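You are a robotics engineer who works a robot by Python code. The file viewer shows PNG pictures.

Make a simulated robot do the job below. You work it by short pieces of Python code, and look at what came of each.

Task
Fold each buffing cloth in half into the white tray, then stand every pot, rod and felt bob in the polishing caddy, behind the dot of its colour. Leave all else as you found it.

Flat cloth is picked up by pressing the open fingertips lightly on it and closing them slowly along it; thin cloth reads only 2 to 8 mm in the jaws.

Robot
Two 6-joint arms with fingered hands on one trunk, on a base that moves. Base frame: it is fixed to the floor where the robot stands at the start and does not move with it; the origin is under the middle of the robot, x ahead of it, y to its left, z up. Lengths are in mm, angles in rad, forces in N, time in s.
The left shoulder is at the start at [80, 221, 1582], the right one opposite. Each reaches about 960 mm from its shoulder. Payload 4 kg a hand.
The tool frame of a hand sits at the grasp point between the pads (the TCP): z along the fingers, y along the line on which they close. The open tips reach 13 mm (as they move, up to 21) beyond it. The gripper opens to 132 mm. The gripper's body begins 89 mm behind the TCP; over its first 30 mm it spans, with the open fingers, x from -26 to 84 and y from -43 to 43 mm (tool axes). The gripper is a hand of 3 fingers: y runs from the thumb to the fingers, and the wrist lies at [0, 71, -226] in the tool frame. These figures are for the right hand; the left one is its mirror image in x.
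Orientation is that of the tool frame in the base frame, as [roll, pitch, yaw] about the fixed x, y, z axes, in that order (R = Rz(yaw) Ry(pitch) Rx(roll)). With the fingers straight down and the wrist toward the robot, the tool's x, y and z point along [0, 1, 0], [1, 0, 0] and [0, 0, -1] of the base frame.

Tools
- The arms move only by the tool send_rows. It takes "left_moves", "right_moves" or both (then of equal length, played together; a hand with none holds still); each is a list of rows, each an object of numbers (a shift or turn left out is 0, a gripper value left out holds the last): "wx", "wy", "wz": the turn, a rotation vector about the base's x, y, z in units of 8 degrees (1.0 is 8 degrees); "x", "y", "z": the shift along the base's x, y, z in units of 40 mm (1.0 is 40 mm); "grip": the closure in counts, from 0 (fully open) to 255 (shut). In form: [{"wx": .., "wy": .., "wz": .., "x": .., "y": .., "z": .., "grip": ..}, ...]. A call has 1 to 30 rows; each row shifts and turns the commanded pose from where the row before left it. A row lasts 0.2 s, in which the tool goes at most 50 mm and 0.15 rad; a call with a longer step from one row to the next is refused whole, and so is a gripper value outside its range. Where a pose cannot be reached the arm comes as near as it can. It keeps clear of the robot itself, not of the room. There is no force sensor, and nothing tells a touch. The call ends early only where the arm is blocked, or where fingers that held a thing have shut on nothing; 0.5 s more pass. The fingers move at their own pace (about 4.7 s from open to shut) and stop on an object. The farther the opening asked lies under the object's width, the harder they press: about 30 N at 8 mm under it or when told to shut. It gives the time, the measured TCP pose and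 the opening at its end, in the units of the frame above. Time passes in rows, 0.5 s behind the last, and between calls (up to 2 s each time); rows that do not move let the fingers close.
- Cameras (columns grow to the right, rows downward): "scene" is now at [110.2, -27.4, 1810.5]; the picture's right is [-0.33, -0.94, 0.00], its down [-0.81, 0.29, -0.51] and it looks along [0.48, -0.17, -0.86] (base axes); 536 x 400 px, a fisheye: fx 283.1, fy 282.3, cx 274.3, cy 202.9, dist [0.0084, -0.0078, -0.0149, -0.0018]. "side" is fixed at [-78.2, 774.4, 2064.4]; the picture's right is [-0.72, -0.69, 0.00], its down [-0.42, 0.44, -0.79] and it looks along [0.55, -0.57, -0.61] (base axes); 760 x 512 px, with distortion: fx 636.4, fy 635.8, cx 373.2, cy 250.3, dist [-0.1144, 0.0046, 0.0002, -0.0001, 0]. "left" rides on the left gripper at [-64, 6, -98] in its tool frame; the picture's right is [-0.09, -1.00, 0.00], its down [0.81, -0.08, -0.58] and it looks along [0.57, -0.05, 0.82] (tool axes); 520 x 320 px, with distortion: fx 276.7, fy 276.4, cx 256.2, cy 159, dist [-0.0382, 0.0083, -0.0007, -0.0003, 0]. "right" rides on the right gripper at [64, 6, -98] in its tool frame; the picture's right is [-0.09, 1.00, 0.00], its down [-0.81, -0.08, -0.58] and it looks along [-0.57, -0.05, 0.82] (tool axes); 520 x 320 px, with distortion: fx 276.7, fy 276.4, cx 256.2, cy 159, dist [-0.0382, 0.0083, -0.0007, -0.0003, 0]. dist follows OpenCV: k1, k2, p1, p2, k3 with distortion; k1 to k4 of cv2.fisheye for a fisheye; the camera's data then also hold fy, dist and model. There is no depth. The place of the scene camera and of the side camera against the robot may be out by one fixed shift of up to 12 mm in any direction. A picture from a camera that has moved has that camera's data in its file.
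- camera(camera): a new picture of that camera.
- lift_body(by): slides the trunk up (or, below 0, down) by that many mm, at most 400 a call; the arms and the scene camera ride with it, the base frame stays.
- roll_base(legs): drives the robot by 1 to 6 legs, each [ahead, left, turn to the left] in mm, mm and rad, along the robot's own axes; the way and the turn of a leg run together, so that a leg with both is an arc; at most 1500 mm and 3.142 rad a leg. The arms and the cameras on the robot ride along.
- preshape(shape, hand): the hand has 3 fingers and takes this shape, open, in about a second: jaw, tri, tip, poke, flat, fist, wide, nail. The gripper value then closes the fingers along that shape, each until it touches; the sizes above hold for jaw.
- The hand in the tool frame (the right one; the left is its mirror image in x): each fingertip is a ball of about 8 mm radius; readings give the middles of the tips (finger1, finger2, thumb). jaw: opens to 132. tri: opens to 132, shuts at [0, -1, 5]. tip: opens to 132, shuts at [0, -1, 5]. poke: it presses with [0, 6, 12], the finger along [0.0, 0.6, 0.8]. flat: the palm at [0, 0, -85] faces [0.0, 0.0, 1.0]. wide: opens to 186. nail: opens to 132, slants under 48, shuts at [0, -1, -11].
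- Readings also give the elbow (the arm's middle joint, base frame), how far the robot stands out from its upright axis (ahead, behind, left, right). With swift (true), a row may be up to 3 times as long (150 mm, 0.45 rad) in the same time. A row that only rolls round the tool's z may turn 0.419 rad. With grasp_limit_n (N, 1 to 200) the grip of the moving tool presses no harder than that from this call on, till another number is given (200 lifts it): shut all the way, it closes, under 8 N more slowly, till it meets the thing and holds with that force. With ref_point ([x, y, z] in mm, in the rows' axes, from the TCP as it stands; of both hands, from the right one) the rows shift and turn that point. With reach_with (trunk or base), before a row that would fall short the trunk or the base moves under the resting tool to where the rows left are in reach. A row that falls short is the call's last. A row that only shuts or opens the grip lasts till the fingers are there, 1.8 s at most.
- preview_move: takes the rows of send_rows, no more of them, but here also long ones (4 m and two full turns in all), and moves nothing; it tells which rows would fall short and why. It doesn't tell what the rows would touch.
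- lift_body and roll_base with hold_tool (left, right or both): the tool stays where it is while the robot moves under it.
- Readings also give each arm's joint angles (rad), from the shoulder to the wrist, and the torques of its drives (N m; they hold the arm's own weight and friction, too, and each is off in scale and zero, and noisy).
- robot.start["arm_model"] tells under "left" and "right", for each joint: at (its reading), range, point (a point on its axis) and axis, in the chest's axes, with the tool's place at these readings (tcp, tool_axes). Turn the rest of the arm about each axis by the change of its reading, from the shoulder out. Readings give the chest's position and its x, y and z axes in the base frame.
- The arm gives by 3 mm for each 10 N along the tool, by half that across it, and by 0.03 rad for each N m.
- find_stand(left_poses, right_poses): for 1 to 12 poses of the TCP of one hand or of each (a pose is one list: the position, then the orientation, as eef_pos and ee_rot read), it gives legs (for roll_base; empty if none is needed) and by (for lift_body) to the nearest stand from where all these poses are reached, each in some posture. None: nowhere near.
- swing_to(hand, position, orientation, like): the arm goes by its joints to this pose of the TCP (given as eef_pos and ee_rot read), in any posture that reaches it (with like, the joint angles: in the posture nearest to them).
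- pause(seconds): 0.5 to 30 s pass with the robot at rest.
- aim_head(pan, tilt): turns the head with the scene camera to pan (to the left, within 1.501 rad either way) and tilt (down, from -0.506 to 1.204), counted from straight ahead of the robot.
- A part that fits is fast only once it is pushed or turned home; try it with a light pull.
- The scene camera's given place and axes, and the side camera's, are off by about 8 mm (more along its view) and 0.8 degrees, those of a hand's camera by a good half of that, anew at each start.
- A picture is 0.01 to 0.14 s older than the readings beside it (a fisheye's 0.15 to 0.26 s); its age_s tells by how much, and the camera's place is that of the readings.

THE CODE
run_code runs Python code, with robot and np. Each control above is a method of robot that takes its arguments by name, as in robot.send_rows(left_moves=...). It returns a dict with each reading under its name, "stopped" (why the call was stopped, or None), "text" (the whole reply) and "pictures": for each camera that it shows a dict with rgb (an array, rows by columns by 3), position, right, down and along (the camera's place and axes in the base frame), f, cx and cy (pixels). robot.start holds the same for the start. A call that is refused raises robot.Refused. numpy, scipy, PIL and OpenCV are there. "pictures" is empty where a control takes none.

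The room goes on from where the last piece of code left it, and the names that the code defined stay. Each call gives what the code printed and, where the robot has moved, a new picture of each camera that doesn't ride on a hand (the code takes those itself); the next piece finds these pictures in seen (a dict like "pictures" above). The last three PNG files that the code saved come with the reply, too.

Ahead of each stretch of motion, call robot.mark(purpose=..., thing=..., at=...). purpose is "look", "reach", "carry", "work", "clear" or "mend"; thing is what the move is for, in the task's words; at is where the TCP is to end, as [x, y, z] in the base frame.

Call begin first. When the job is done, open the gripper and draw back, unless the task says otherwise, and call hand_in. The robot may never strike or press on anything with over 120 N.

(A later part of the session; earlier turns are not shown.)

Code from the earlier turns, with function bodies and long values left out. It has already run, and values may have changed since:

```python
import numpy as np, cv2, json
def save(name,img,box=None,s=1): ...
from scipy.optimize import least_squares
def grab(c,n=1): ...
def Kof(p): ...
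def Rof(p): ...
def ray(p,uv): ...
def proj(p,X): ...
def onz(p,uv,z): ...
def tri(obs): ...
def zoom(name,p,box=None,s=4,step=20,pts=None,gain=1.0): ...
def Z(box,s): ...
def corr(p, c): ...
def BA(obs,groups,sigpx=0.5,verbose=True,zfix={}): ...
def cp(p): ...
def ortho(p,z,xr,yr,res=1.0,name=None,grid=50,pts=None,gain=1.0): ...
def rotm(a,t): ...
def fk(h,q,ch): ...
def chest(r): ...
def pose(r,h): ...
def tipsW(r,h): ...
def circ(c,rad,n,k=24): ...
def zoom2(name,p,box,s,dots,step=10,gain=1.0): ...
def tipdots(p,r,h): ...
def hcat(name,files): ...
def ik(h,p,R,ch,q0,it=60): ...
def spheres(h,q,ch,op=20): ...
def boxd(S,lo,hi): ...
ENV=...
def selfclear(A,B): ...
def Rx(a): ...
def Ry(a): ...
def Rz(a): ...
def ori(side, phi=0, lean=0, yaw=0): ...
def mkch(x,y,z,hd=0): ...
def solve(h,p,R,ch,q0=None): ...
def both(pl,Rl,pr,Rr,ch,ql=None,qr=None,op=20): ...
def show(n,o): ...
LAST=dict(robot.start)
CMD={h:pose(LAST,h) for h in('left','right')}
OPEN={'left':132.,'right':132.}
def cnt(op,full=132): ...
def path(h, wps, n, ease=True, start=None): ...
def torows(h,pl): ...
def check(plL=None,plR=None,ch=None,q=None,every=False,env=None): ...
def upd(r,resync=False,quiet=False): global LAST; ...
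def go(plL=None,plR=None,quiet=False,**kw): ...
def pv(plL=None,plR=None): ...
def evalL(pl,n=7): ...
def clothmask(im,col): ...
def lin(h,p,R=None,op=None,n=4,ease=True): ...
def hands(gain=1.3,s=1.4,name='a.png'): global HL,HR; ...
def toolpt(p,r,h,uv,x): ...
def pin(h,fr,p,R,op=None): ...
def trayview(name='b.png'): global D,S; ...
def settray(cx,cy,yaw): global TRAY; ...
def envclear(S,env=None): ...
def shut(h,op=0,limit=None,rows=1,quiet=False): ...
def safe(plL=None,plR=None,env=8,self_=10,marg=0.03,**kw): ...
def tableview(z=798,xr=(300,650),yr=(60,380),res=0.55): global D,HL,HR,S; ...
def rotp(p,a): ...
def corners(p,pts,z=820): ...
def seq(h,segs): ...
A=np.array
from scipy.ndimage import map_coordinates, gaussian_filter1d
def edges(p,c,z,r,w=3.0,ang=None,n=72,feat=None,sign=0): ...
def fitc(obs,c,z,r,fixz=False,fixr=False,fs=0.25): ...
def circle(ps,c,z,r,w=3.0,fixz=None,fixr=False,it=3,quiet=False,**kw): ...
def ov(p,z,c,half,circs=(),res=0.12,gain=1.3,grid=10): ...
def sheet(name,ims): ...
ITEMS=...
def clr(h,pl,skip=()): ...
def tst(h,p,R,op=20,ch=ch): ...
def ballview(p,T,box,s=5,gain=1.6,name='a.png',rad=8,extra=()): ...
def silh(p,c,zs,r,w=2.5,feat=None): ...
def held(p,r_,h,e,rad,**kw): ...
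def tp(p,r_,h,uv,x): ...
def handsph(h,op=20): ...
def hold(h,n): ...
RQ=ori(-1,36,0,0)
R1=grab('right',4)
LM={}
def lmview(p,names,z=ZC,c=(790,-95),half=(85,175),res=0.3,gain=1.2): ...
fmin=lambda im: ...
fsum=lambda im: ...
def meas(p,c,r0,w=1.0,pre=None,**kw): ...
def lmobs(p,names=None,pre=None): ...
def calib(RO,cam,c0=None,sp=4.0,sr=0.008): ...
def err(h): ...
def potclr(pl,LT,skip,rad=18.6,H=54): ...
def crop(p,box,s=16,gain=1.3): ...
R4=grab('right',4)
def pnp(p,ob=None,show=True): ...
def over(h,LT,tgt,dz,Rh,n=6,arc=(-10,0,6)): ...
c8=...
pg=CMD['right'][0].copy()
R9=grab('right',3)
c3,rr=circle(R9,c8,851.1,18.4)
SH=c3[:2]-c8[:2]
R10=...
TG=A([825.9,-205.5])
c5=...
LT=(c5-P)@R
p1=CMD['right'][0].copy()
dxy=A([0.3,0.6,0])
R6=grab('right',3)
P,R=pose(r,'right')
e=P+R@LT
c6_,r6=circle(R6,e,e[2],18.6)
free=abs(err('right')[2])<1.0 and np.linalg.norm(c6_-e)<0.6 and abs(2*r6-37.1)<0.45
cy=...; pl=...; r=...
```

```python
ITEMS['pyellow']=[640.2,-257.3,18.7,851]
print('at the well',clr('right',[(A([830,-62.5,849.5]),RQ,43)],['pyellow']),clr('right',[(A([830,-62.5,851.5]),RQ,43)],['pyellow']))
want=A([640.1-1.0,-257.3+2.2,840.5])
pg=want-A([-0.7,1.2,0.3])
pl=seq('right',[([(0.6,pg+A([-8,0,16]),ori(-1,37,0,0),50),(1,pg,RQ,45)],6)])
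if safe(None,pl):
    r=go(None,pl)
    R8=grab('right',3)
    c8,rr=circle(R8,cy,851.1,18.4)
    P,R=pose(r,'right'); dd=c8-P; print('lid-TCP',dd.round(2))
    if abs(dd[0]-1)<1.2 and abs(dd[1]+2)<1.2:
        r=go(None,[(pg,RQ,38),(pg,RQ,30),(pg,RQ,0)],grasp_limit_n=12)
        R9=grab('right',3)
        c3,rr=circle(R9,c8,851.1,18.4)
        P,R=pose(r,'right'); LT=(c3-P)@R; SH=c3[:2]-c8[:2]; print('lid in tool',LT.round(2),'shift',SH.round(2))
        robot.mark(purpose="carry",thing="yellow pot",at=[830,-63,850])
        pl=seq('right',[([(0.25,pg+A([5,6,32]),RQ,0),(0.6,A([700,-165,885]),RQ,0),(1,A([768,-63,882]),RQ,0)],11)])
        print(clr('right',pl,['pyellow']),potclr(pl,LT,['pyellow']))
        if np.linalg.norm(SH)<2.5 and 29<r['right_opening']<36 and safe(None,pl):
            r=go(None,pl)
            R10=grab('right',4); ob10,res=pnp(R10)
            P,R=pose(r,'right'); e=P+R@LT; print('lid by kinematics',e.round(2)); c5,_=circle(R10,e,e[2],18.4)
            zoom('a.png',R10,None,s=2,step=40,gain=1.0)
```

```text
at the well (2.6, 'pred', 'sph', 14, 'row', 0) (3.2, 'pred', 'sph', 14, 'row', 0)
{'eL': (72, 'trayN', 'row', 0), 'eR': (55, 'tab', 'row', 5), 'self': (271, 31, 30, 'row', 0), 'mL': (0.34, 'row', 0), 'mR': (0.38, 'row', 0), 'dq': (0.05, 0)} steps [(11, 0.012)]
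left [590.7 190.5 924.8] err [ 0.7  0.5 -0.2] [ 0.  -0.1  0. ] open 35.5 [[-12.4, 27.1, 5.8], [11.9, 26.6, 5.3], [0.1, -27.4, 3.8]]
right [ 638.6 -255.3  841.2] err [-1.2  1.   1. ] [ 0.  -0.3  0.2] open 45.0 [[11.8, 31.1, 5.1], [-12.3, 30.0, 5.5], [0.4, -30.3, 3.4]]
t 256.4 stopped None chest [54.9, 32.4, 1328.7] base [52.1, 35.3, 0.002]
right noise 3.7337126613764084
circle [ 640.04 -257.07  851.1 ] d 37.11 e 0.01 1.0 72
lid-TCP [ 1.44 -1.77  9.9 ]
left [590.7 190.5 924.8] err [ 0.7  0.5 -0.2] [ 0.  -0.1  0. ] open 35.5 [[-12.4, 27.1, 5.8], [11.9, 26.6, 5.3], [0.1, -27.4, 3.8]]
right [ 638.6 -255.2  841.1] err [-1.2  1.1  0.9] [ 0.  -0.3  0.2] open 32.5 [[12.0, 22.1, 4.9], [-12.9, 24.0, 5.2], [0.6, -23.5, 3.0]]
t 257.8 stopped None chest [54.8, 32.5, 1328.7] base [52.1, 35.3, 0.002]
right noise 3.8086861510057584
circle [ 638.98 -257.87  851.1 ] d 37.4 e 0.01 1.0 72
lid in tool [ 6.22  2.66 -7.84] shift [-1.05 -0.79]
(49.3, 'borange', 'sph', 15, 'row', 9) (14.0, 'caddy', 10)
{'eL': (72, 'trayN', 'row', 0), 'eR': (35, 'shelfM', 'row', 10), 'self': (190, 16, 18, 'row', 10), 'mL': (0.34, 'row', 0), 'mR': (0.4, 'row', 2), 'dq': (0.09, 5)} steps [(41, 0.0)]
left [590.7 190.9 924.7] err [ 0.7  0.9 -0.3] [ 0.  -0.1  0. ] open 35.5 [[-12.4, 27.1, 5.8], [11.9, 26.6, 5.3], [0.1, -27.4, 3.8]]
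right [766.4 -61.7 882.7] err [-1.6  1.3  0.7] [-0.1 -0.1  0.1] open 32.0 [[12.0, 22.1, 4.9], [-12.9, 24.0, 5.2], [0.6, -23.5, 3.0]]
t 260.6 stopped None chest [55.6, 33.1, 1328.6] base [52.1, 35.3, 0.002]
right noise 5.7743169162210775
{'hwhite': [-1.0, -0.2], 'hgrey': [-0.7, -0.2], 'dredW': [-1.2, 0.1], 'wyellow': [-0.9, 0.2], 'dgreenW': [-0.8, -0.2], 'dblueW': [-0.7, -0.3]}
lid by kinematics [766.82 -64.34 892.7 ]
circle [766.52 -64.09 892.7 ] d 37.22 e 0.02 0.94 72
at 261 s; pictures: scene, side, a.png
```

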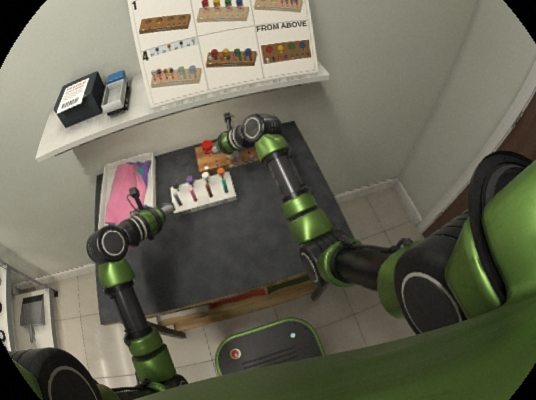

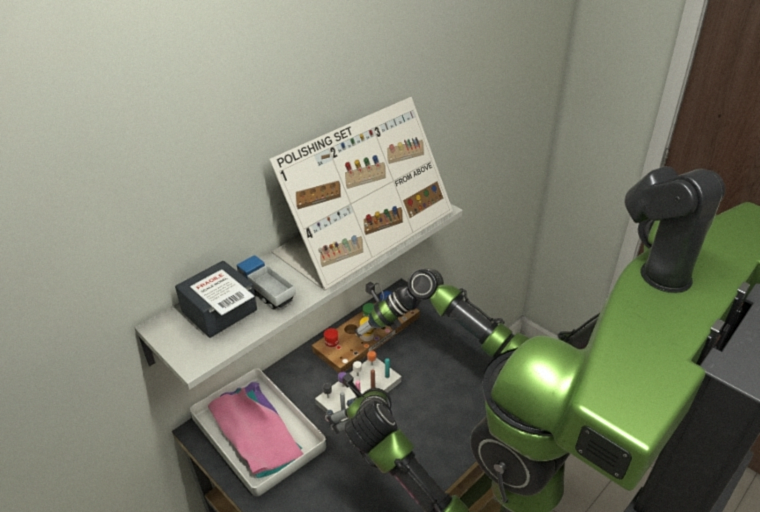

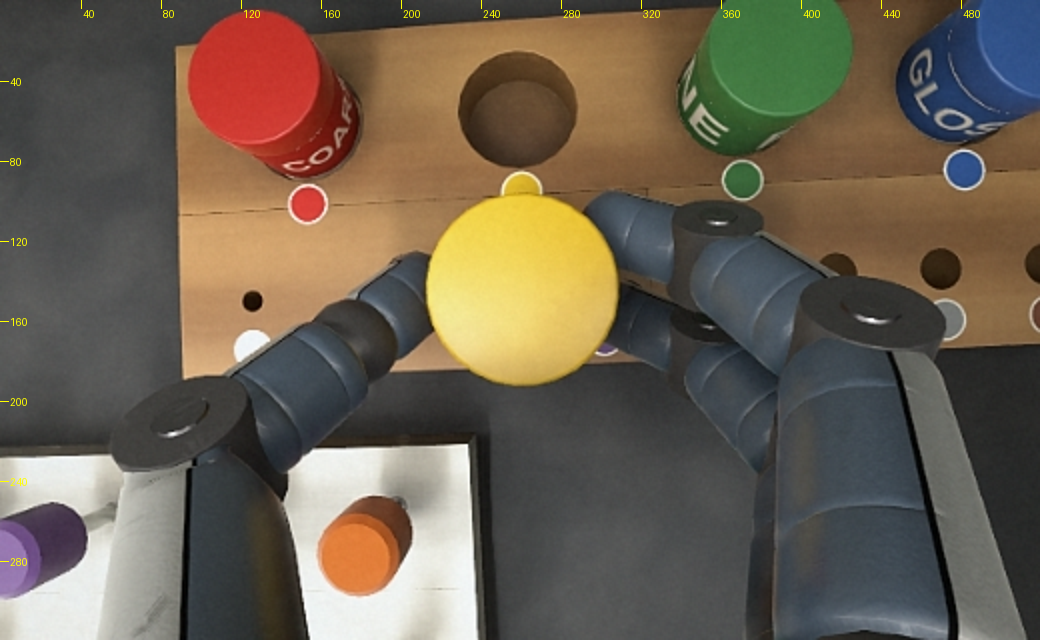

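```python
LT=(c5-P)@R
BO=A([0.85,0.4])
TG=A([830.0,-65.2])-BO
pl=over('right',LT,TG,-10.5,RQ)
print(clr('right',pl,['pyellow']))
if safe(None,pl):
    r=go(None,pl)
    R11=grab('right',4); ob,res=pnp(R11)
    P,R=pose(r,'right'); e=P+R@LT; print('lid by kinematics',e.round(2)); c5,_=circle(R11,e,e[2],18.4)
    off=np.mean(list(res.values()),0); dd=c5[:2]-(LM['wyellow'][0][:2]+off+A([0,0.2])-BO); print('map offset',off.round(2),'lid - target',dd.round(2))
    LT=(c5-P)@R
    if np.linalg.norm(dd)<1.5:
        p1=CMD['right'][0].copy(); dxy=A([-dd[0],-dd[1],0])
        pl=seq('right',[([(0.3,p1+dxy+A([0,0,-2]),RQ,0),(1,p1+dxy+A([0,0,-10]),RQ,0)],4,False)])
        e0=err('right')
        r=go(None,pl,quiet=True)
        R6=grab('right',3); P,R=pose(r,'right'); e=P+R@LT; print('lid by kinematics',e.round(2),'err',e0.round(1),err('right').round(1)); c6_,r6=circle(R6,e,e[2],18.6)
```

```text
(27.4, 'pgreen', 'sph', 8, 'row', 5)
{'eL': (72, 'trayN', 'row', 0), 'eR': (10, 'shelfM', 'row', 3), 'self': (197, 16, 18, 'row', 0), 'mL': (0.34, 'row', 0), 'mR': (0.75, 'row', 0), 'dq': (0.08, 0)} steps [(15, 0.0)]
left [590.7 190.9 924.7] err [ 0.7  0.9 -0.3] [ 0.  -0.1  0. ] open 35.5 [[-12.4, 27.1, 5.8], [11.9, 26.6, 5.3], [0.1, -27.4, 3.8]]
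right [830.1 -63.1 872.5] err [-0.5  1.4  1. ] [ 0.  -0.1  0.1] open 32.0 [[12.0, 22.1, 4.9], [-12.9, 24.0, 5.2], [0.6, -23.5, 3.0]]
t 262.2 stopped None chest [55.9, 33.0, 1328.6] base [52.1, 35.3, 0.002]
right noise 4.104430163040695
{'hblack': [-1.1, -0.5], 'dblack': [-0.9, -0.6], 'horange': [-1.0, -0.5], 'dorange': [-0.8, -0.6], 'hpurple': [-0.9, -0.6], 'dpurple': [-0.7, -0.7], 'dblueW': [-0.6, -0.4]}
lid by kinematics [830.22 -65.51 882.5 ]
circle [830.25 -65.65 882.5 ] d 37.35 e 0.09 0.99 72
map offset [-0.87 -0.57] lid - target [1.08 0.5 ]
right noise 3.8783218228972514
lid by kinematics [828.75 -65.64 872.3 ] err [-0.5  1.4  1. ] [-1.   1.9  0.8]
circle [828.83 -65.56 872.3 ] d 37.32 e 0.09 0.97 72
at 263 s; pictures: scene, side
```

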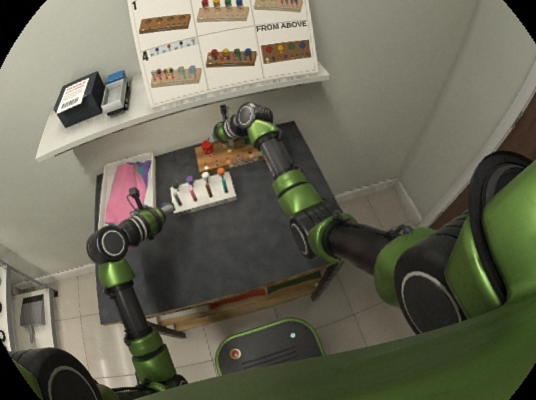

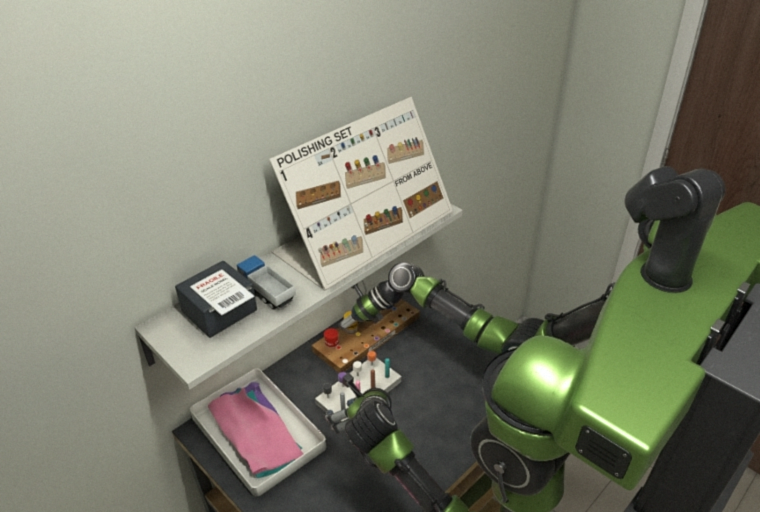

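```python
S=grab('scene',2)
print('floor corner',onz(cp(S),(398,188),0).round(0),onz(cp(S),(425,230),0).round(0))
ch=chest(LAST)
def pose_test(h,p,R,op=30):
    q,e,m=solve(h,A(p,float),R,ch,A(LAST[h+'_joint angles'])); S_=A(spheres(h,q,ch,op))
    return q,round(float(e),3),round(float(m),2),envclear(S_),S_
for ph in (55,62):
  for nm,p in (('grey',(648,138,870)),('teal',(646,-14,870)),('hbrown',(765,-227,882)),('hpink',(768,-128,900)),('black',(705,137,850)),('hwhite',(772,27,857)),('hpurple',(769,-87,857)),('hpurple hi',(769,-87,885))):
    q,e,m,ev,S_=pose_test('left',p,ori(1,ph,0,0)); print(ph,nm,q.round(2),e,m,ev)
SL=pose_test('left',(765,-227,882),ori(1,60,0,0))[4]
for p,R in (((560,-340,930),ori(-1,60,0,30)),((560,-350,930),ori(-1,55,0,25)),((520,-340,930),ori(-1,60,0,25))):
    q,e,m,ev,S_=pose_test('right',p,R); print(p,q.round(2),e,m,ev,selfclear(SL,S_),'min y',(S_[:,1]-S_[:,3]).min().round(0))
zoom('a.png',S,None,s=2,step=40)
```

```text
scene noise 1.6609230543984335
floor corner [[  830. -1164.     0.]] [[  475. -1179.     0.]]
55 grey [-0.14 -0.12  0.    1.94  0.74 -0.95  1.18] 0.0 0.63 (32, 'rackb')
55 teal [-0.54  0.01  0.    1.8   0.35 -0.74  1.62] 0.0 0.77 (32, 'rackb')
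55 hbrown [-0.74  0.69  0.    0.84  0.12 -0.42  1.85] 0.0 0.8 (37, 'caddy')
55 hpink [-0.6   0.47  0.    1.25  0.29 -0.64  1.67] 0.0 1.22 (55, 'caddy')
55 black [-0.12  0.03  0.    1.73  0.79 -0.92  1.1 ] 0.0 0.84 (12, 'rackb')
55 hwhite [-0.33  0.27  0.    1.43  0.64 -0.74  1.28] 0.0 1.13 (12, 'caddy')
55 hpurple [-0.54  0.41  0.    1.23  0.43 -0.58  1.51] 0.0 1.2 (12, 'caddy')
55 hpurple hi [-0.54  0.41  0.    1.32  0.38 -0.66  1.57] 0.0 1.25 (40, 'caddy')
62 grey [-0.14 -0.16  0.    1.91  0.83 -0.82  1.  ] 0.0 0.65 (32, 'rackb')
62 teal [-0.56 -0.02  0.    1.77  0.34 -0.58  1.54] 0.0 0.79 (32, 'rackb')
62 hbrown [-0.76  0.66  0.    0.82  0.01 -0.28  1.89] 0.0 0.78 (37, 'caddy')
62 hpink [-0.62  0.44  0.    1.25  0.28 -0.5   1.61] 0.0 1.21 (55, 'caddy')
62 black [-0.12 -0.01  0.    1.7   0.89 -0.79  0.92] 0.0 0.86 (12, 'rackb')
62 hwhite [-0.34  0.24  0.    1.42  0.72 -0.61  1.11] 0.0 1.15 (12, 'caddy')
62 hpurple [-0.55  0.37  0.    1.22  0.47 -0.44  1.4 ] 0.0 1.18 (12, 'caddy')
62 hpurple hi [-0.55  0.37  0.    1.3   0.4  -0.51  1.47] 0.0 1.26 (40, 'caddy')
(560, -340, 930) [ 0.81  0.15  0.    1.76  1.32 -2.18  0.51] 0.0 -0.17 (117, 'tab') (82, 19, 12) min y -553.0
(560, -350, 930) [ 0.81  0.14  0.    1.82  1.27 -2.15  0.62] 0.0 -0.14 (123, 'tab') (88, 19, 12) min y -548.0
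(520, -340, 930) [ 0.89  0.04  0.    1.9   1.34 -2.18  0.54] 0.0 -0.17 (128, 'tab') (109, 20, 12) min y -541.0
at 263 s; pictures: a.png
```

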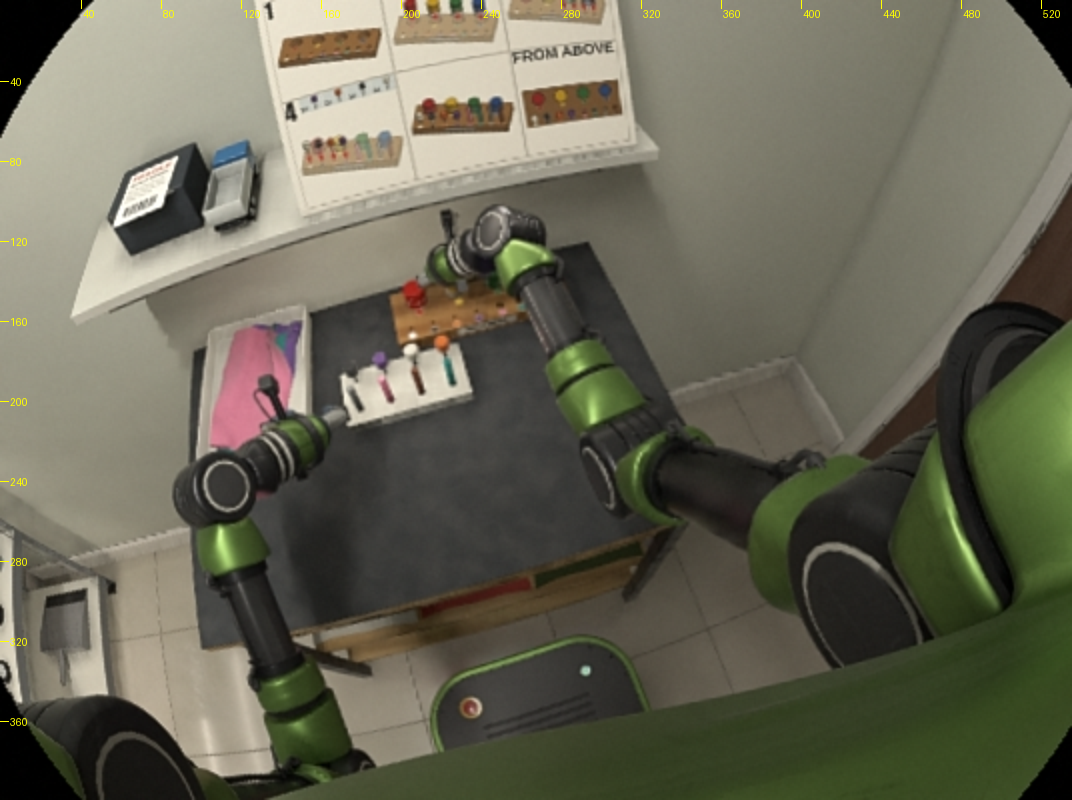

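```python
pa=CMD['right'][0]+A([0.3,-0.3,-11.5])
r=go(None,seq('right',[([(1,pa,RQ,0)],3)]))
ITEMS['pyellow']=[830.5,-65.5,18.7,857]
robot.mark(purpose="clear",thing="yellow pot",at=[560,-325,925])
pl=seq('right',[([(1,pa,RQ,43)],2,False),([(0.27,pa+A([-15,0,26]),ori(-1,38,0,0),44),(0.55,A([740,-130,905]),ori(-1,46,0,0),50),(1,A([560,-325,925]),ori(-1,63,0,8),60)],15)])
print(clr('right',pl,['pyellow']),clr('right',pl[1:]))
if safe(None,pl,env=2):
    r=go(None,pl)
    hands(1.1)
```

```text
left [590.7 190.9 924.8] err [ 0.7  0.9 -0.2] [ 0.  -0.1  0. ] open 35.5 [[-12.4, 27.1, 5.8], [11.9, 26.6, 5.3], [0.1, -27.4, 3.8]]
right [828.9 -63.5 850.9] err [-1.   1.8  0.9] [-0.1 -0.1  0.2] open 32.0 [[12.0, 22.1, 4.9], [-12.9, 24.0, 5.2], [0.6, -23.5, 3.0]]
t 264.5 stopped None chest [55.7, 33.0, 1328.6] base [52.1, 35.3, 0.002]
(5.3, 'pred', 'sph', 14, 'row', 1) (2.5, 'pyellow', 'sph', 12, 'row', 0)
{'eL': (72, 'trayN', 'row', 0), 'eR': (6, 'caddy', 'row', 0), 'self': (213, 16, 19, 'row', 6), 'mL': (0.34, 'row', 0), 'mR': (0.23, 'row', 16), 'dq': (0.14, 8)} steps [(43, 0.058)]
left [590.8 190.4 924.8] err [ 0.8  0.4 -0.2] [ 0.  -0.1  0. ] open 35.5 [[-12.4, 27.1, 5.8], [11.9, 26.6, 5.3], [0.1, -27.4, 3.8]]
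right [ 559.4 -323.2  925.6] err [-0.6  1.8  0.6] [ 0.2 -0.2  0.1] open 59.5 [[12.0, 37.6, 5.4], [-11.9, 37.2, 5.7], [0.4, -39.1, 4.0]]
t 269.4 stopped None chest [54.4, 32.4, 1328.7] base [52.1, 35.3, 0.002]
at 269 s; pictures: scene, side, a.png
```

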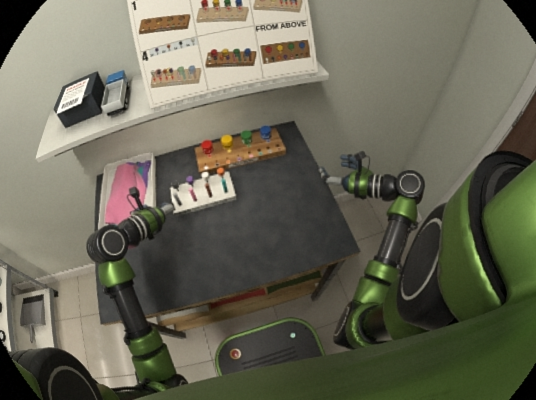

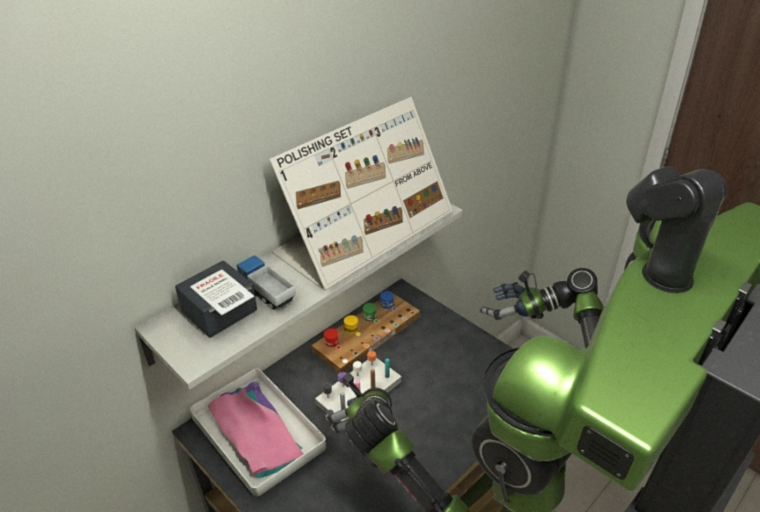

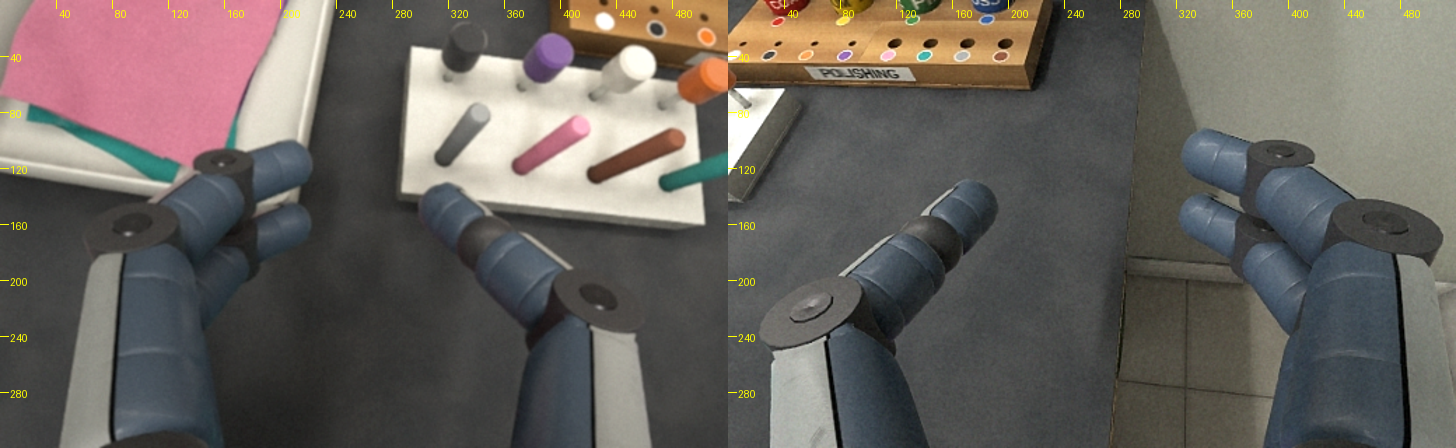

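```python
robot.mark(purpose="reach",thing="rod",at=[646,-14,870])
r=robot.preshape(shape='tip',hand='left')
c0={h:(CMD[h][0].copy(),CMD[h][1].copy()) for h in CMD}
upd(r)
OPEN['left']=132.
L2=grab('left',6)
print(r['left_shape'],r['left_fingertips'],r['left_opening'])
zoom('a.png',L2,None,s=2,step=40,gain=1.1)
D3=grab('side',4); S3=grab('scene',4)
sheet('b.png',[crop(D3,(290,370,410,470),s=6),crop(S3,(100,170,200,270),s=6)])
```

```text
left [590.7 190.4 924.9] err [ 0.7  0.4 -0.1] [ 0.  -0.1  0. ] open 131.8 [[-12.1, 73.0, 6.2], [12.1, 73.4, 6.2], [0.2, -73.7, 5.1]]
right [ 558.8 -323.7  926.1] err [-1.2  1.3  1.1] [ 0.1 -0.1 -0. ] open 59.5 [[12.0, 37.6, 5.4], [-11.9, 37.2, 5.7], [0.4, -39.1, 4.0]]
t 270.3 stopped None chest [54.3, 32.3, 1328.7] base [52.1, 35.3, 0.002]
left noise 2.0766240784226957
tip [[-12.1, 73.0, 6.2], [12.1, 73.4, 6.2], [0.2, -73.7, 5.1]] 131.8
side noise 2.338999684283368
scene noise 1.655712393915427
at 270 s; pictures: scene, side, a.png, b.png
```

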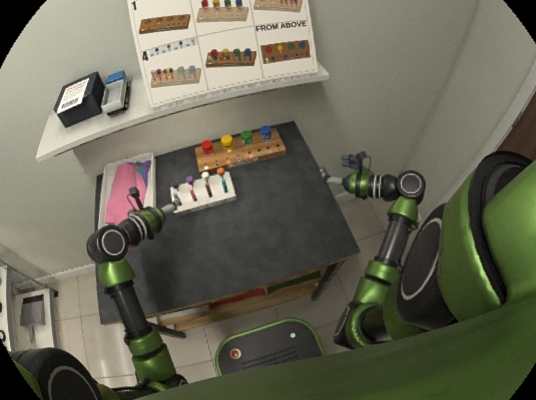

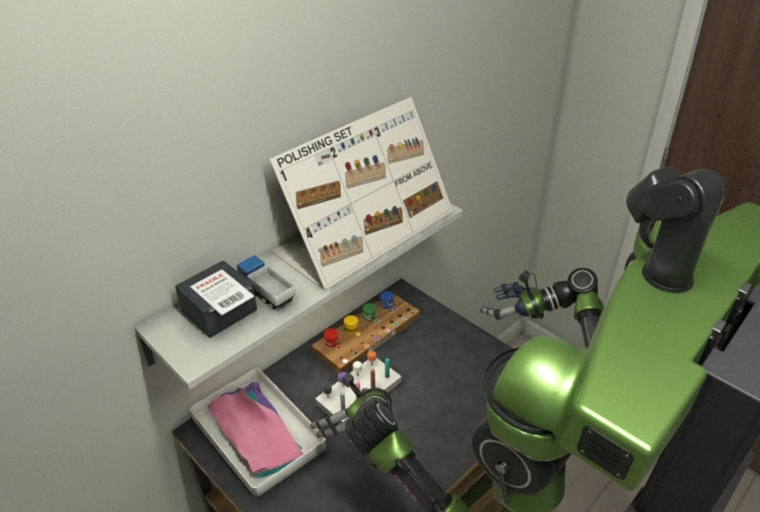

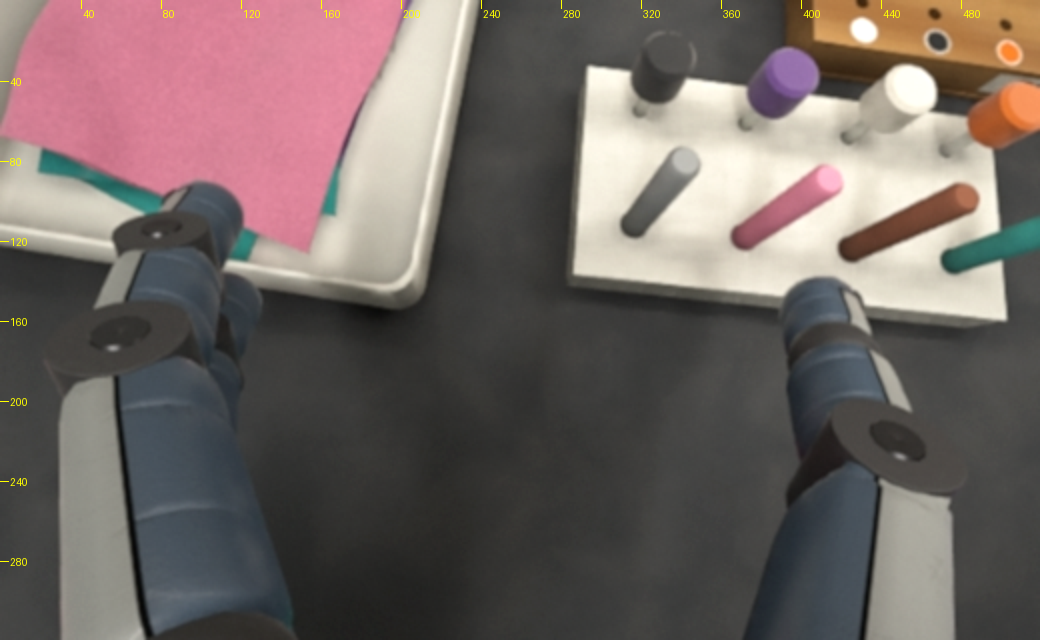

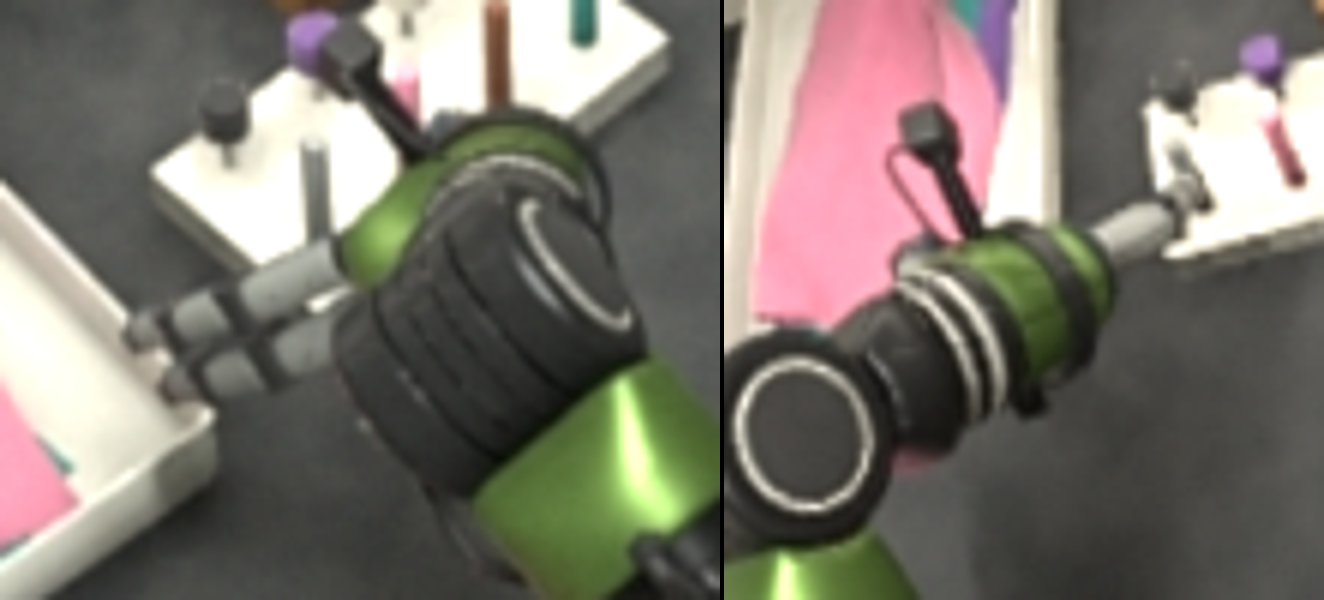

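```python
RODS={}
for nm,top,base in (('grey',(342.7,79.7),(317,111.5)),('pink',(414,89.3),(372,118)),('brown',(483,98.5),(425.5,124))):
    t=onz(cp(L2),top,878)[0]; b=onz(cp(L2),base,816)[0]
    best=None
    for z in np.arange(870,886,0.25):
        tt=onz(cp(L2),top,z)[0]; dd=np.linalg.norm(tt[:2]-b[:2])
        if best is None or dd<best[0]: best=(dd,z,tt)
    print(nm,t.round(1),b.round(1),'if upright',round(best[0],2),best[2].round(1), silh(L2,b[:2],[822,835,850,865],5.2,w=2)[0])
for nm,base in (('black',(320,54.5)),('purple',(372.5,61.5)),('white',(424,68)),('orange',(473,74.5))):
    print(nm,onz(cp(L2),base,816)[0].round(1))
print(tri([(cp(L2),(424,68)),(cp(R1),(68.5,115))]),tri([(cp(L2),(473,74.5)),(cp(R1),(136.3,110.5))]),tri([(cp(L2),(503,160)),(cp(R1),(174.5,225.5))]))
print(silh(R1,(705.3,35.3),[819,822,825],2.6,w=1.8)[0],silh(R1,(705.3,35.3),[842,846,850,854],11,w=2)[0])
```

```text
grey [654.1 135.1 878. ] [654.1 135.1 816. ] if upright 0.02 [654.1 135.1 878. ] [(822, np.float64(11.58), np.float64(0.1)), (835, np.float64(11.68), np.float64(0.15)), (850, np.float64(11.68), np.float64(0.15)), (865, np.float64(11.78), np.float64(0.1))]
pink [652.2  85.3 878. ] [652.5  84.8 816. ] if upright 0.12 [652.6  84.8 877.2] [(822, np.float64(11.69), np.float64(0.05)), (835, np.float64(11.59), np.float64(0.1)), (850, np.float64(11.69), np.float64(0.15)), (865, np.float64(11.69), np.float64(0.05))]
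brown [650.6  34.7 878. ] [651.3  34.1 816. ] if upright 0.38 [651.   33.9 877.2] [(822, np.float64(11.69), np.float64(0.05)), (835, np.float64(11.69), np.float64(0.05)), (850, np.float64(11.69), np.float64(0.05)), (865, np.float64(11.69), np.float64(0.05))]
black [709.7 133.4 816. ]
purple [708.1  83.3 816. ]
white [707.   32.5 816. ]
orange [705.8 -17.7 816. ]
(array([705.1,  34.2, 818.4]), [array([-0. ,  0.4]), array([-0.3, -0.5])]) (array([704. , -15.7, 818. ]), [array([-0. ,  0.5]), array([-0.3, -0.7])]) (array([622.8, -38.6, 817.7]), [array([0.1, 0.3]), array([-0.1, -0.4])])
[(819, np.float64(6.4), np.float64(0.3)), (822, np.float64(5.9), np.float64(0.45)), (825, np.float64(5.7), np.float64(0.25))] [(842, np.float64(22.24), np.float64(0.25)), (846, np.float64(22.04), np.float64(0.35)), (850, np.float64(20.75), np.float64(-0.3)), (854, np.float64(22.04), np.float64(0.45))]
at 270 s; pictures: none, as the robot has not moved
```

```python
ZR=818.0
ITEMS.update({'rgrey':[653.3,135.6,5.8,880],'rpink':[651.6,85.8,5.8,880],'rbrown':[650,35.6,5.8,880],'rteal':[648.4,-14.5,5.8,880],
 'bblack':[708.4,134.2,11,861],'bpurple':[706.8,84.3,11,861],'bwhite':[705.1,34.3,11,861],'borange':[703.5,-15.7,11,861]})
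ENV['rackb']=([622,-39,790],[732,164,818])
robot.mark(purpose="reach",thing="brown rod",at=[646,36,864])
RR=ori(1,56,0,0)
pl=seq('left',[([(0.55,A([600,95,918]),ori(1,52,0,0),60),(1,A([617,36,890]),RR,30)],16)])
print(clr('left',pl))
if safe(pl,None):
    r=go(pl,None)
    L3=grab('left',6)
    zoom('a.png',L3,None,s=2,step=40,gain=1.1)
```

```text
(23.0, 'rbrown', 'sph', 6, 'row', 15)
{'eL': (51, 'rackb', 'row', 15), 'eR': (130, 'tab', 'row', 0), 'self': (247, 16, 16, 'row', 15), 'mL': (0.34, 'row', 0), 'mR': (0.24, 'row', 0), 'dq': (0.04, 8)} steps [(13, 0.017)]
left [617.2  36.6 890.2] err [0.2 0.6 0.2] [0.1 0.2 0.2] open 30.2 [[-12.7, 23.9, 5.3], [12.1, 22.6, 5.3], [-0.5, -22.6, 3.7]]
right [ 558.8 -323.9  926. ] err [-1.2  1.1  1. ] [ 0.1 -0.1 -0. ] open 59.5 [[12.0, 37.6, 5.4], [-11.9, 37.2, 5.7], [0.4, -39.1, 4.0]]
t 274.2 stopped None chest [54.3, 32.1, 1328.7] base [52.1, 35.3, 0.002]
left noise 4.887062522924425
at 274 s; pictures: scene, side, a.png
```

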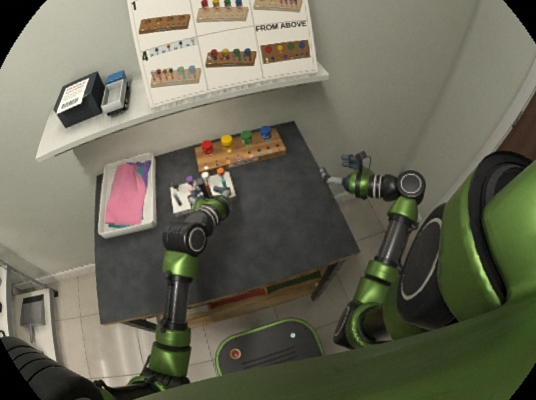

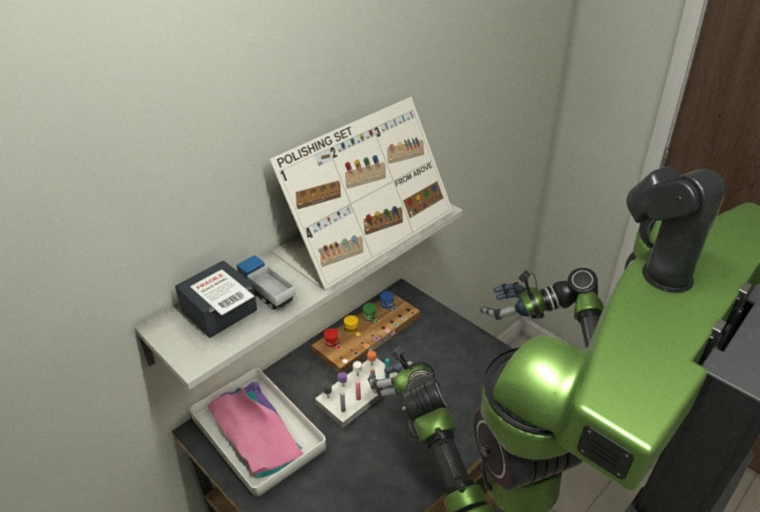

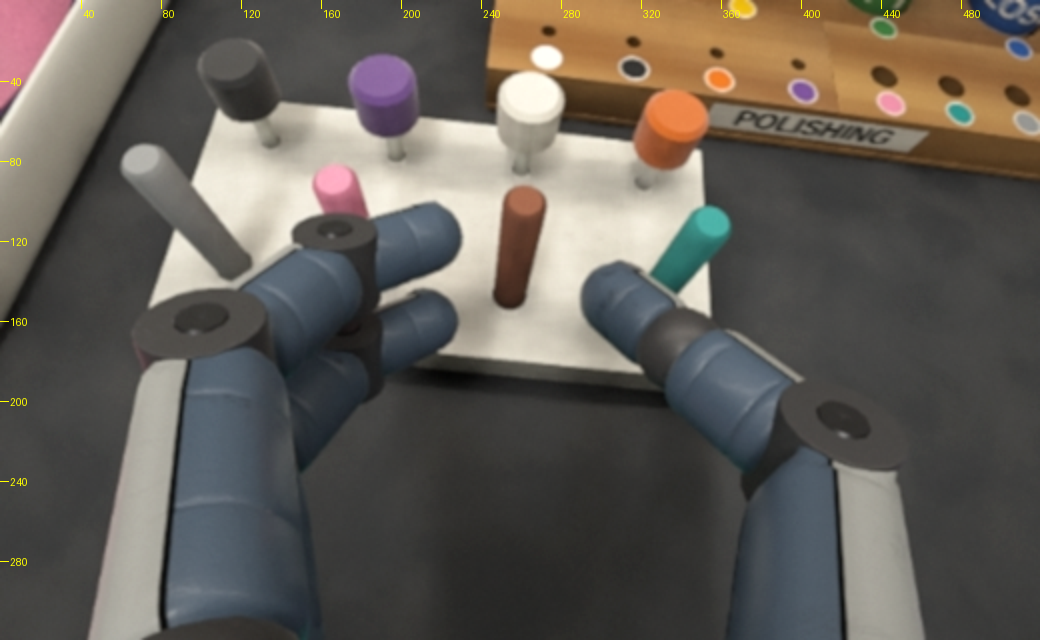

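```python
def sil_pts(p,a,b,r,ts,w=1.5,q=None):
    """silhouette edge pixels of the cylinder a->b at fractions ts"""
    q=q or cp(p); o=A(q['position'],float); im=np.asarray(p['rgb'],float); ax=(b-a)/np.linalg.norm(b-a); out=[]
    for t in ts:
        c=a+(b-a)*t; n=np.cross(ax,c-o); n/=np.linalg.norm(n)
        for sg in (1,-1):
            s_=np.arange(r-w,r+w,0.05); pr=0; ok=True
            for dz in (-0.8,0,0.8):
                uv=np.asarray(proj(q,c+ax*dz+sg*s_[:,None]*n)).reshape(-1,2)
                if uv.min()<1 or uv[:,0].max()>518 or uv[:,1].max()>318: ok=False;break
                pr=pr+np.stack([map_coordinates(im[...,k],[uv[:,1],uv[:,0]],order=1) for k in range(3)],1)
            if not ok: continue
            g=np.linalg.norm(gaussian_filter1d(pr,6,axis=0,order=1,mode='nearest'),axis=1); i=int(g.argmax())
            if 2<i<len(s_)-3: out.append(np.asarray(proj(q,(c+sg*s_[i]*n)[None])).reshape(2))
    return A(out)
def linedist(o,dv,a,b):
    ax=(b-a)/np.linalg.norm(b-a); n=np.cross(dv,ax); n/=np.linalg.norm(n,axis=1)[:,None]
    return np.abs(n@(a-o))
def rodfit(views,xy,z0,z1,r,it=2,w=2.0,sig_t=2.0):
    a=A([xy[0],xy[1],z0],float); b=A([xy[0],xy[1],z1],float)
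    for k in range(it):
        ob=[]
        for p,ts in views:
            uv=sil_pts(p,a,b,r,ts,w if k==0 else 1.2)
            if len(uv): ob.append((A(cp(p)['position'],float),np.asarray(ray(cp(p),uv)).reshape(-1,3)))
        def f(x):
            aa=A([x[0],x[1],z0]); bb=A([x[2],x[3],z1])
            return np.r_[np.concatenate([linedist(o,dv,aa,bb)-x[4] for o,dv in ob]),0.15*(x[0]-x[2])/sig_t,0.15*(x[1]-x[3])/sig_t]
        s_=least_squares(f,[a[0],a[1],b[0],b[1],r],loss='cauchy',f_scale=0.2); x=s_.x
        a=A([x[0],x[1],z0]); b=A([x[2],x[3],z1]); r=x[4]
    print('axis',a.round(2),b.round(2),'d',round(2*r,2),'e',round(float(np.median(np.abs(s_.fun))),2),len(s_.fun))
    return a,b,r
ts=np.linspace(0.08,0.9,14)
for nm in ('brown','grey','pink'):
    print(nm,end=' '); RODS[nm]=rodfit([(L2,ts),(L3,ts if nm!='pink' else np.linspace(0.75,0.92,4))],ITEMS['r'+nm],818,878,5.8)
for nm in ('brown','grey','pink'):
    print(nm,end=' '); circle([L2,L3],RODS[nm][1],879.5,4.9,w=1.2,it=2)
zoom('a.png',L3,(225,80,295,165),s=10,step=10,gain=1.2)
```

```text
brown axis [650.31  36.15 818.  ] [650.34  36.08 878.  ] d 11.43 e 0.05 58
grey axis [653.6  135.53 818.  ] [653.6  135.46 878.  ] d 11.65 e 0.04 58
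pink axis [651.89  85.67 818.  ] [652.1   85.47 878.  ] d 11.61 e 0.04 38
brown    view 0 [650.39  35.87] d 8.99 e 0.12 0.78 72
   view 1 [651.01  35.99] d 11.48 e 0.09 0.71 72
circle [651.15  36.41 880.31] d 9.97 e 0.52 0.42 144
grey    view 0 [653.24 135.66] d 9.46 e 0.17 0.69 72
   view 1 [653.92 135.77] d 11.54 e 0.2 0.83 72
circle [653.67 135.36 880.07] d 11.11 e 0.28 0.6 144
pink    view 0 [651.63  85.83] d 9.03 e 0.12 0.78 72
   view 1 [653.23  86.31] d 9.33 e 0.08 0.82 72
circle [651.52  86.31 880.62] d 9.68 e 0.42 0.47 144
at 274 s; pictures: a.png
```

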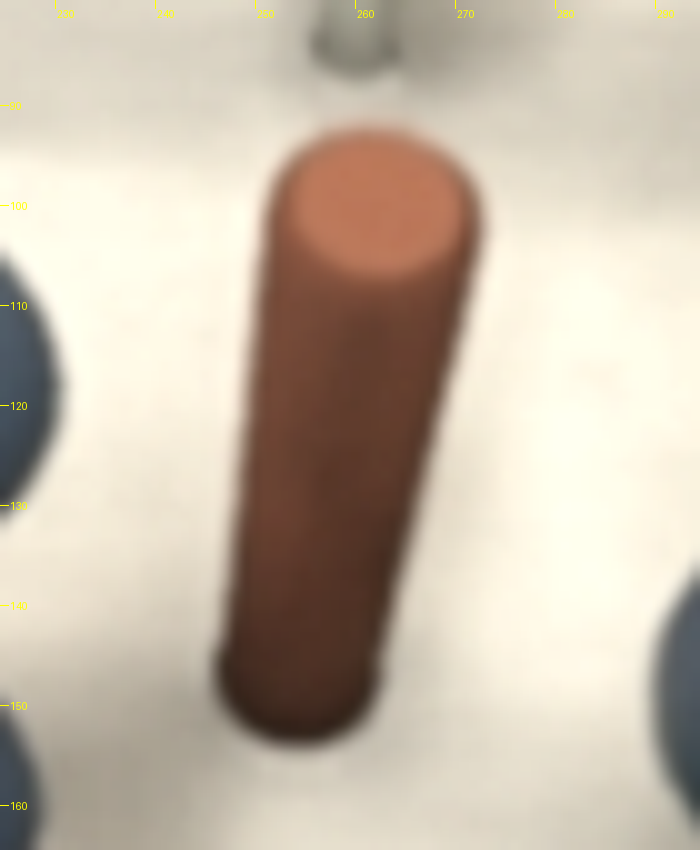

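```python
RR=ori(1,63,0,0)
want=A([647.1,34.9,866.0]); pg=want-A([0.2,0.6,0.0])
pl=seq('left',[([(0.6,pg+A([-12,0.5,8]),ori(1,61,0,0),26),(1,pg,RR,21)],6)])
print(clr('left',pl,['rbrown']),clr('left',pl))
if safe(pl,None):
    r=go(pl,None)
    L4=grab('left',6)
    a,b,rr=rodfit([(L2,ts),(L4,ts)],(650.3,36.1),818,878,5.75)
    P,R=pose(r,'left'); print('rod - TCP',(b-P).round(2))
    ballview(L4,tipsW(r,'left'),(180,80,350,230),s=6,gain=1.2,extra=[A([650.3+5.75*np.cos(t),36.1+5.75*np.sin(t),z]) for t in np.linspace(0,6.28,16) for z in (818,864,878)])
```

```text
(7.4, 'rteal', 'sph', 14, 'row', 5) (3.4, 'rbrown', 'sph', 0, 'row', 5)
{'eL': (27, 'rackb', 'row', 5), 'eR': (130, 'tab', 'row', 0), 'self': (248, 16, 16, 'row', 0), 'mL': (0.61, 'row', 0), 'mR': (0.24, 'row', 0), 'dq': (0.05, 2)} steps [(8, 0.03)]
left [647.6  34.9 865.5] err [ 0.7  0.6 -0.5] [-0.2  0.1  0.2] open 20.0 [[-11.5, 19.0, 3.8], [11.8, 19.4, 5.3], [-0.2, -18.5, 4.9]]
right [ 558.8 -323.9  926. ] err [-1.2  1.1  1. ] [ 0.1 -0.1 -0. ] open 59.5 [[12.0, 37.6, 5.4], [-11.9, 37.2, 5.7], [0.4, -39.1, 4.0]]
t 276.1 stopped None chest [54.4, 32.0, 1328.7] base [52.1, 35.3, 0.002]
left noise 2.188066245731031
axis [650.27  36.22 818.  ] [650.33  36.11 878.  ] d 11.4 e 0.05 58
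rod - TCP [ 2.73  1.21 12.5 ]
at 276 s; pictures: scene, side, a.png
```

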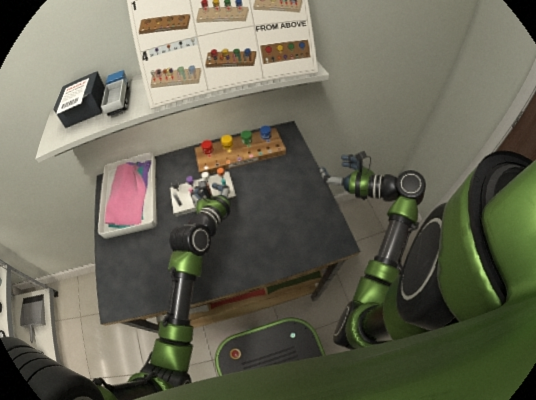

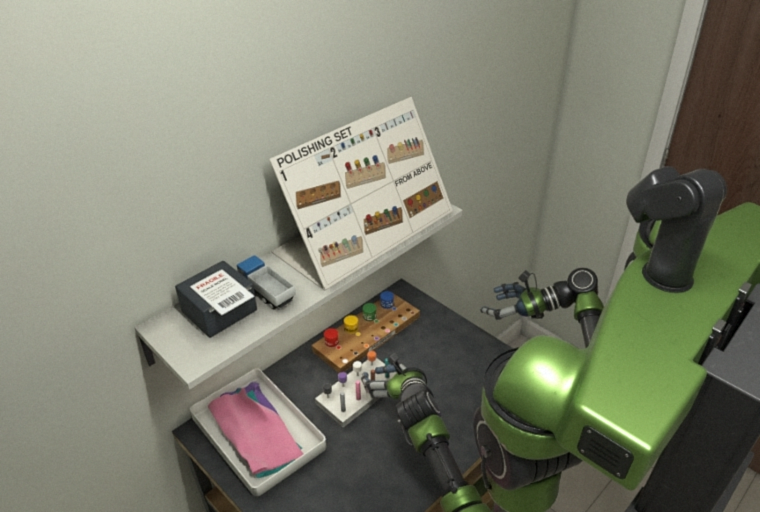

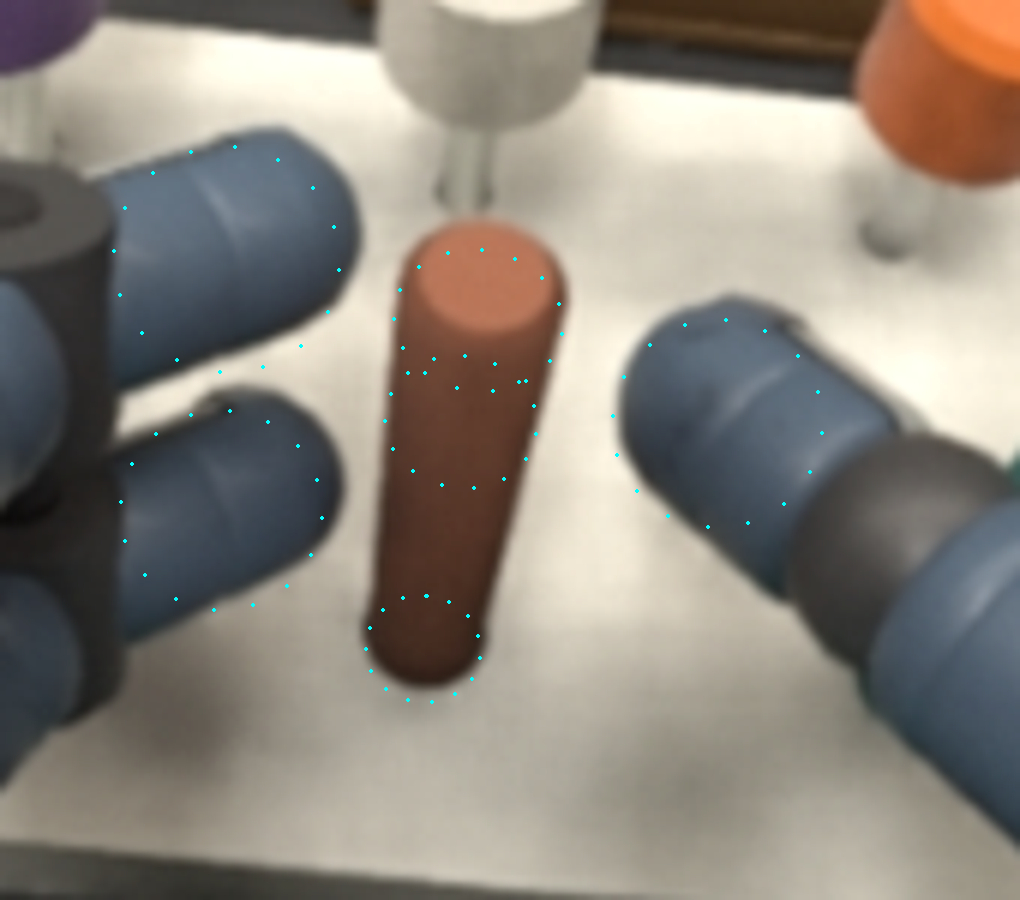

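```python
for nm,p in (('L2',L2),('L3',L3),('L4',L4)):
    print(nm,end=' '); pnp(p,lmobs(p,pre=3.0))
zoom('a.png',L4,None,s=2,step=40,gain=1.1)
lmview(L4,LM,gain=1.1).save('b.png')
```

```text
L2 {'dwhite': [-0.0, -0.1], 'hblack': [-0.4, -0.1], 'dblack': [-0.2, -0.1], 'horange': [-0.3, -0.1], 'dorange': [-0.3, -0.0]}
L3 {'hwhite': [1.8, -0.3], 'dwhite': [1.8, -0.3], 'hblack': [1.6, -0.5], 'dblack': [1.6, -0.5], 'horange': [1.8, -0.6], 'dorange': [1.8, -0.7], 'hpurple': [1.8, -0.8], 'dpurple': [1.8, -0.8], 'hpink': [2.0, -0.9], 'dpink': [2.1, -0.8], 'hteal': [2.1, -0.8], 'dteal': [2.0, -0.7], 'hgrey': [2.2, -0.8], 'dgreenW': [1.7, -0.5], 'dblueW': [1.9, -0.5]}
L4 {'hwhite': [2.9, -0.4], 'dwhite': [3.0, -0.4], 'hblack': [2.7, -0.6], 'dblack': [2.7, -0.7], 'horange': [2.7, -1.0], 'dorange': [2.7, -0.9], 'hpurple': [2.9, -1.1], 'dpurple': [2.7, -1.2], 'hpink': [3.0, -1.3], 'dpink': [3.0, -1.2], 'hteal': [3.0, -1.4], 'dteal': [3.0, -1.3], 'dredW': [2.4, -0.1], 'dyellowW': [2.7, -0.5], 'dgreenW': [2.7, -0.8]}
at 276 s; pictures: a.png, b.png
```

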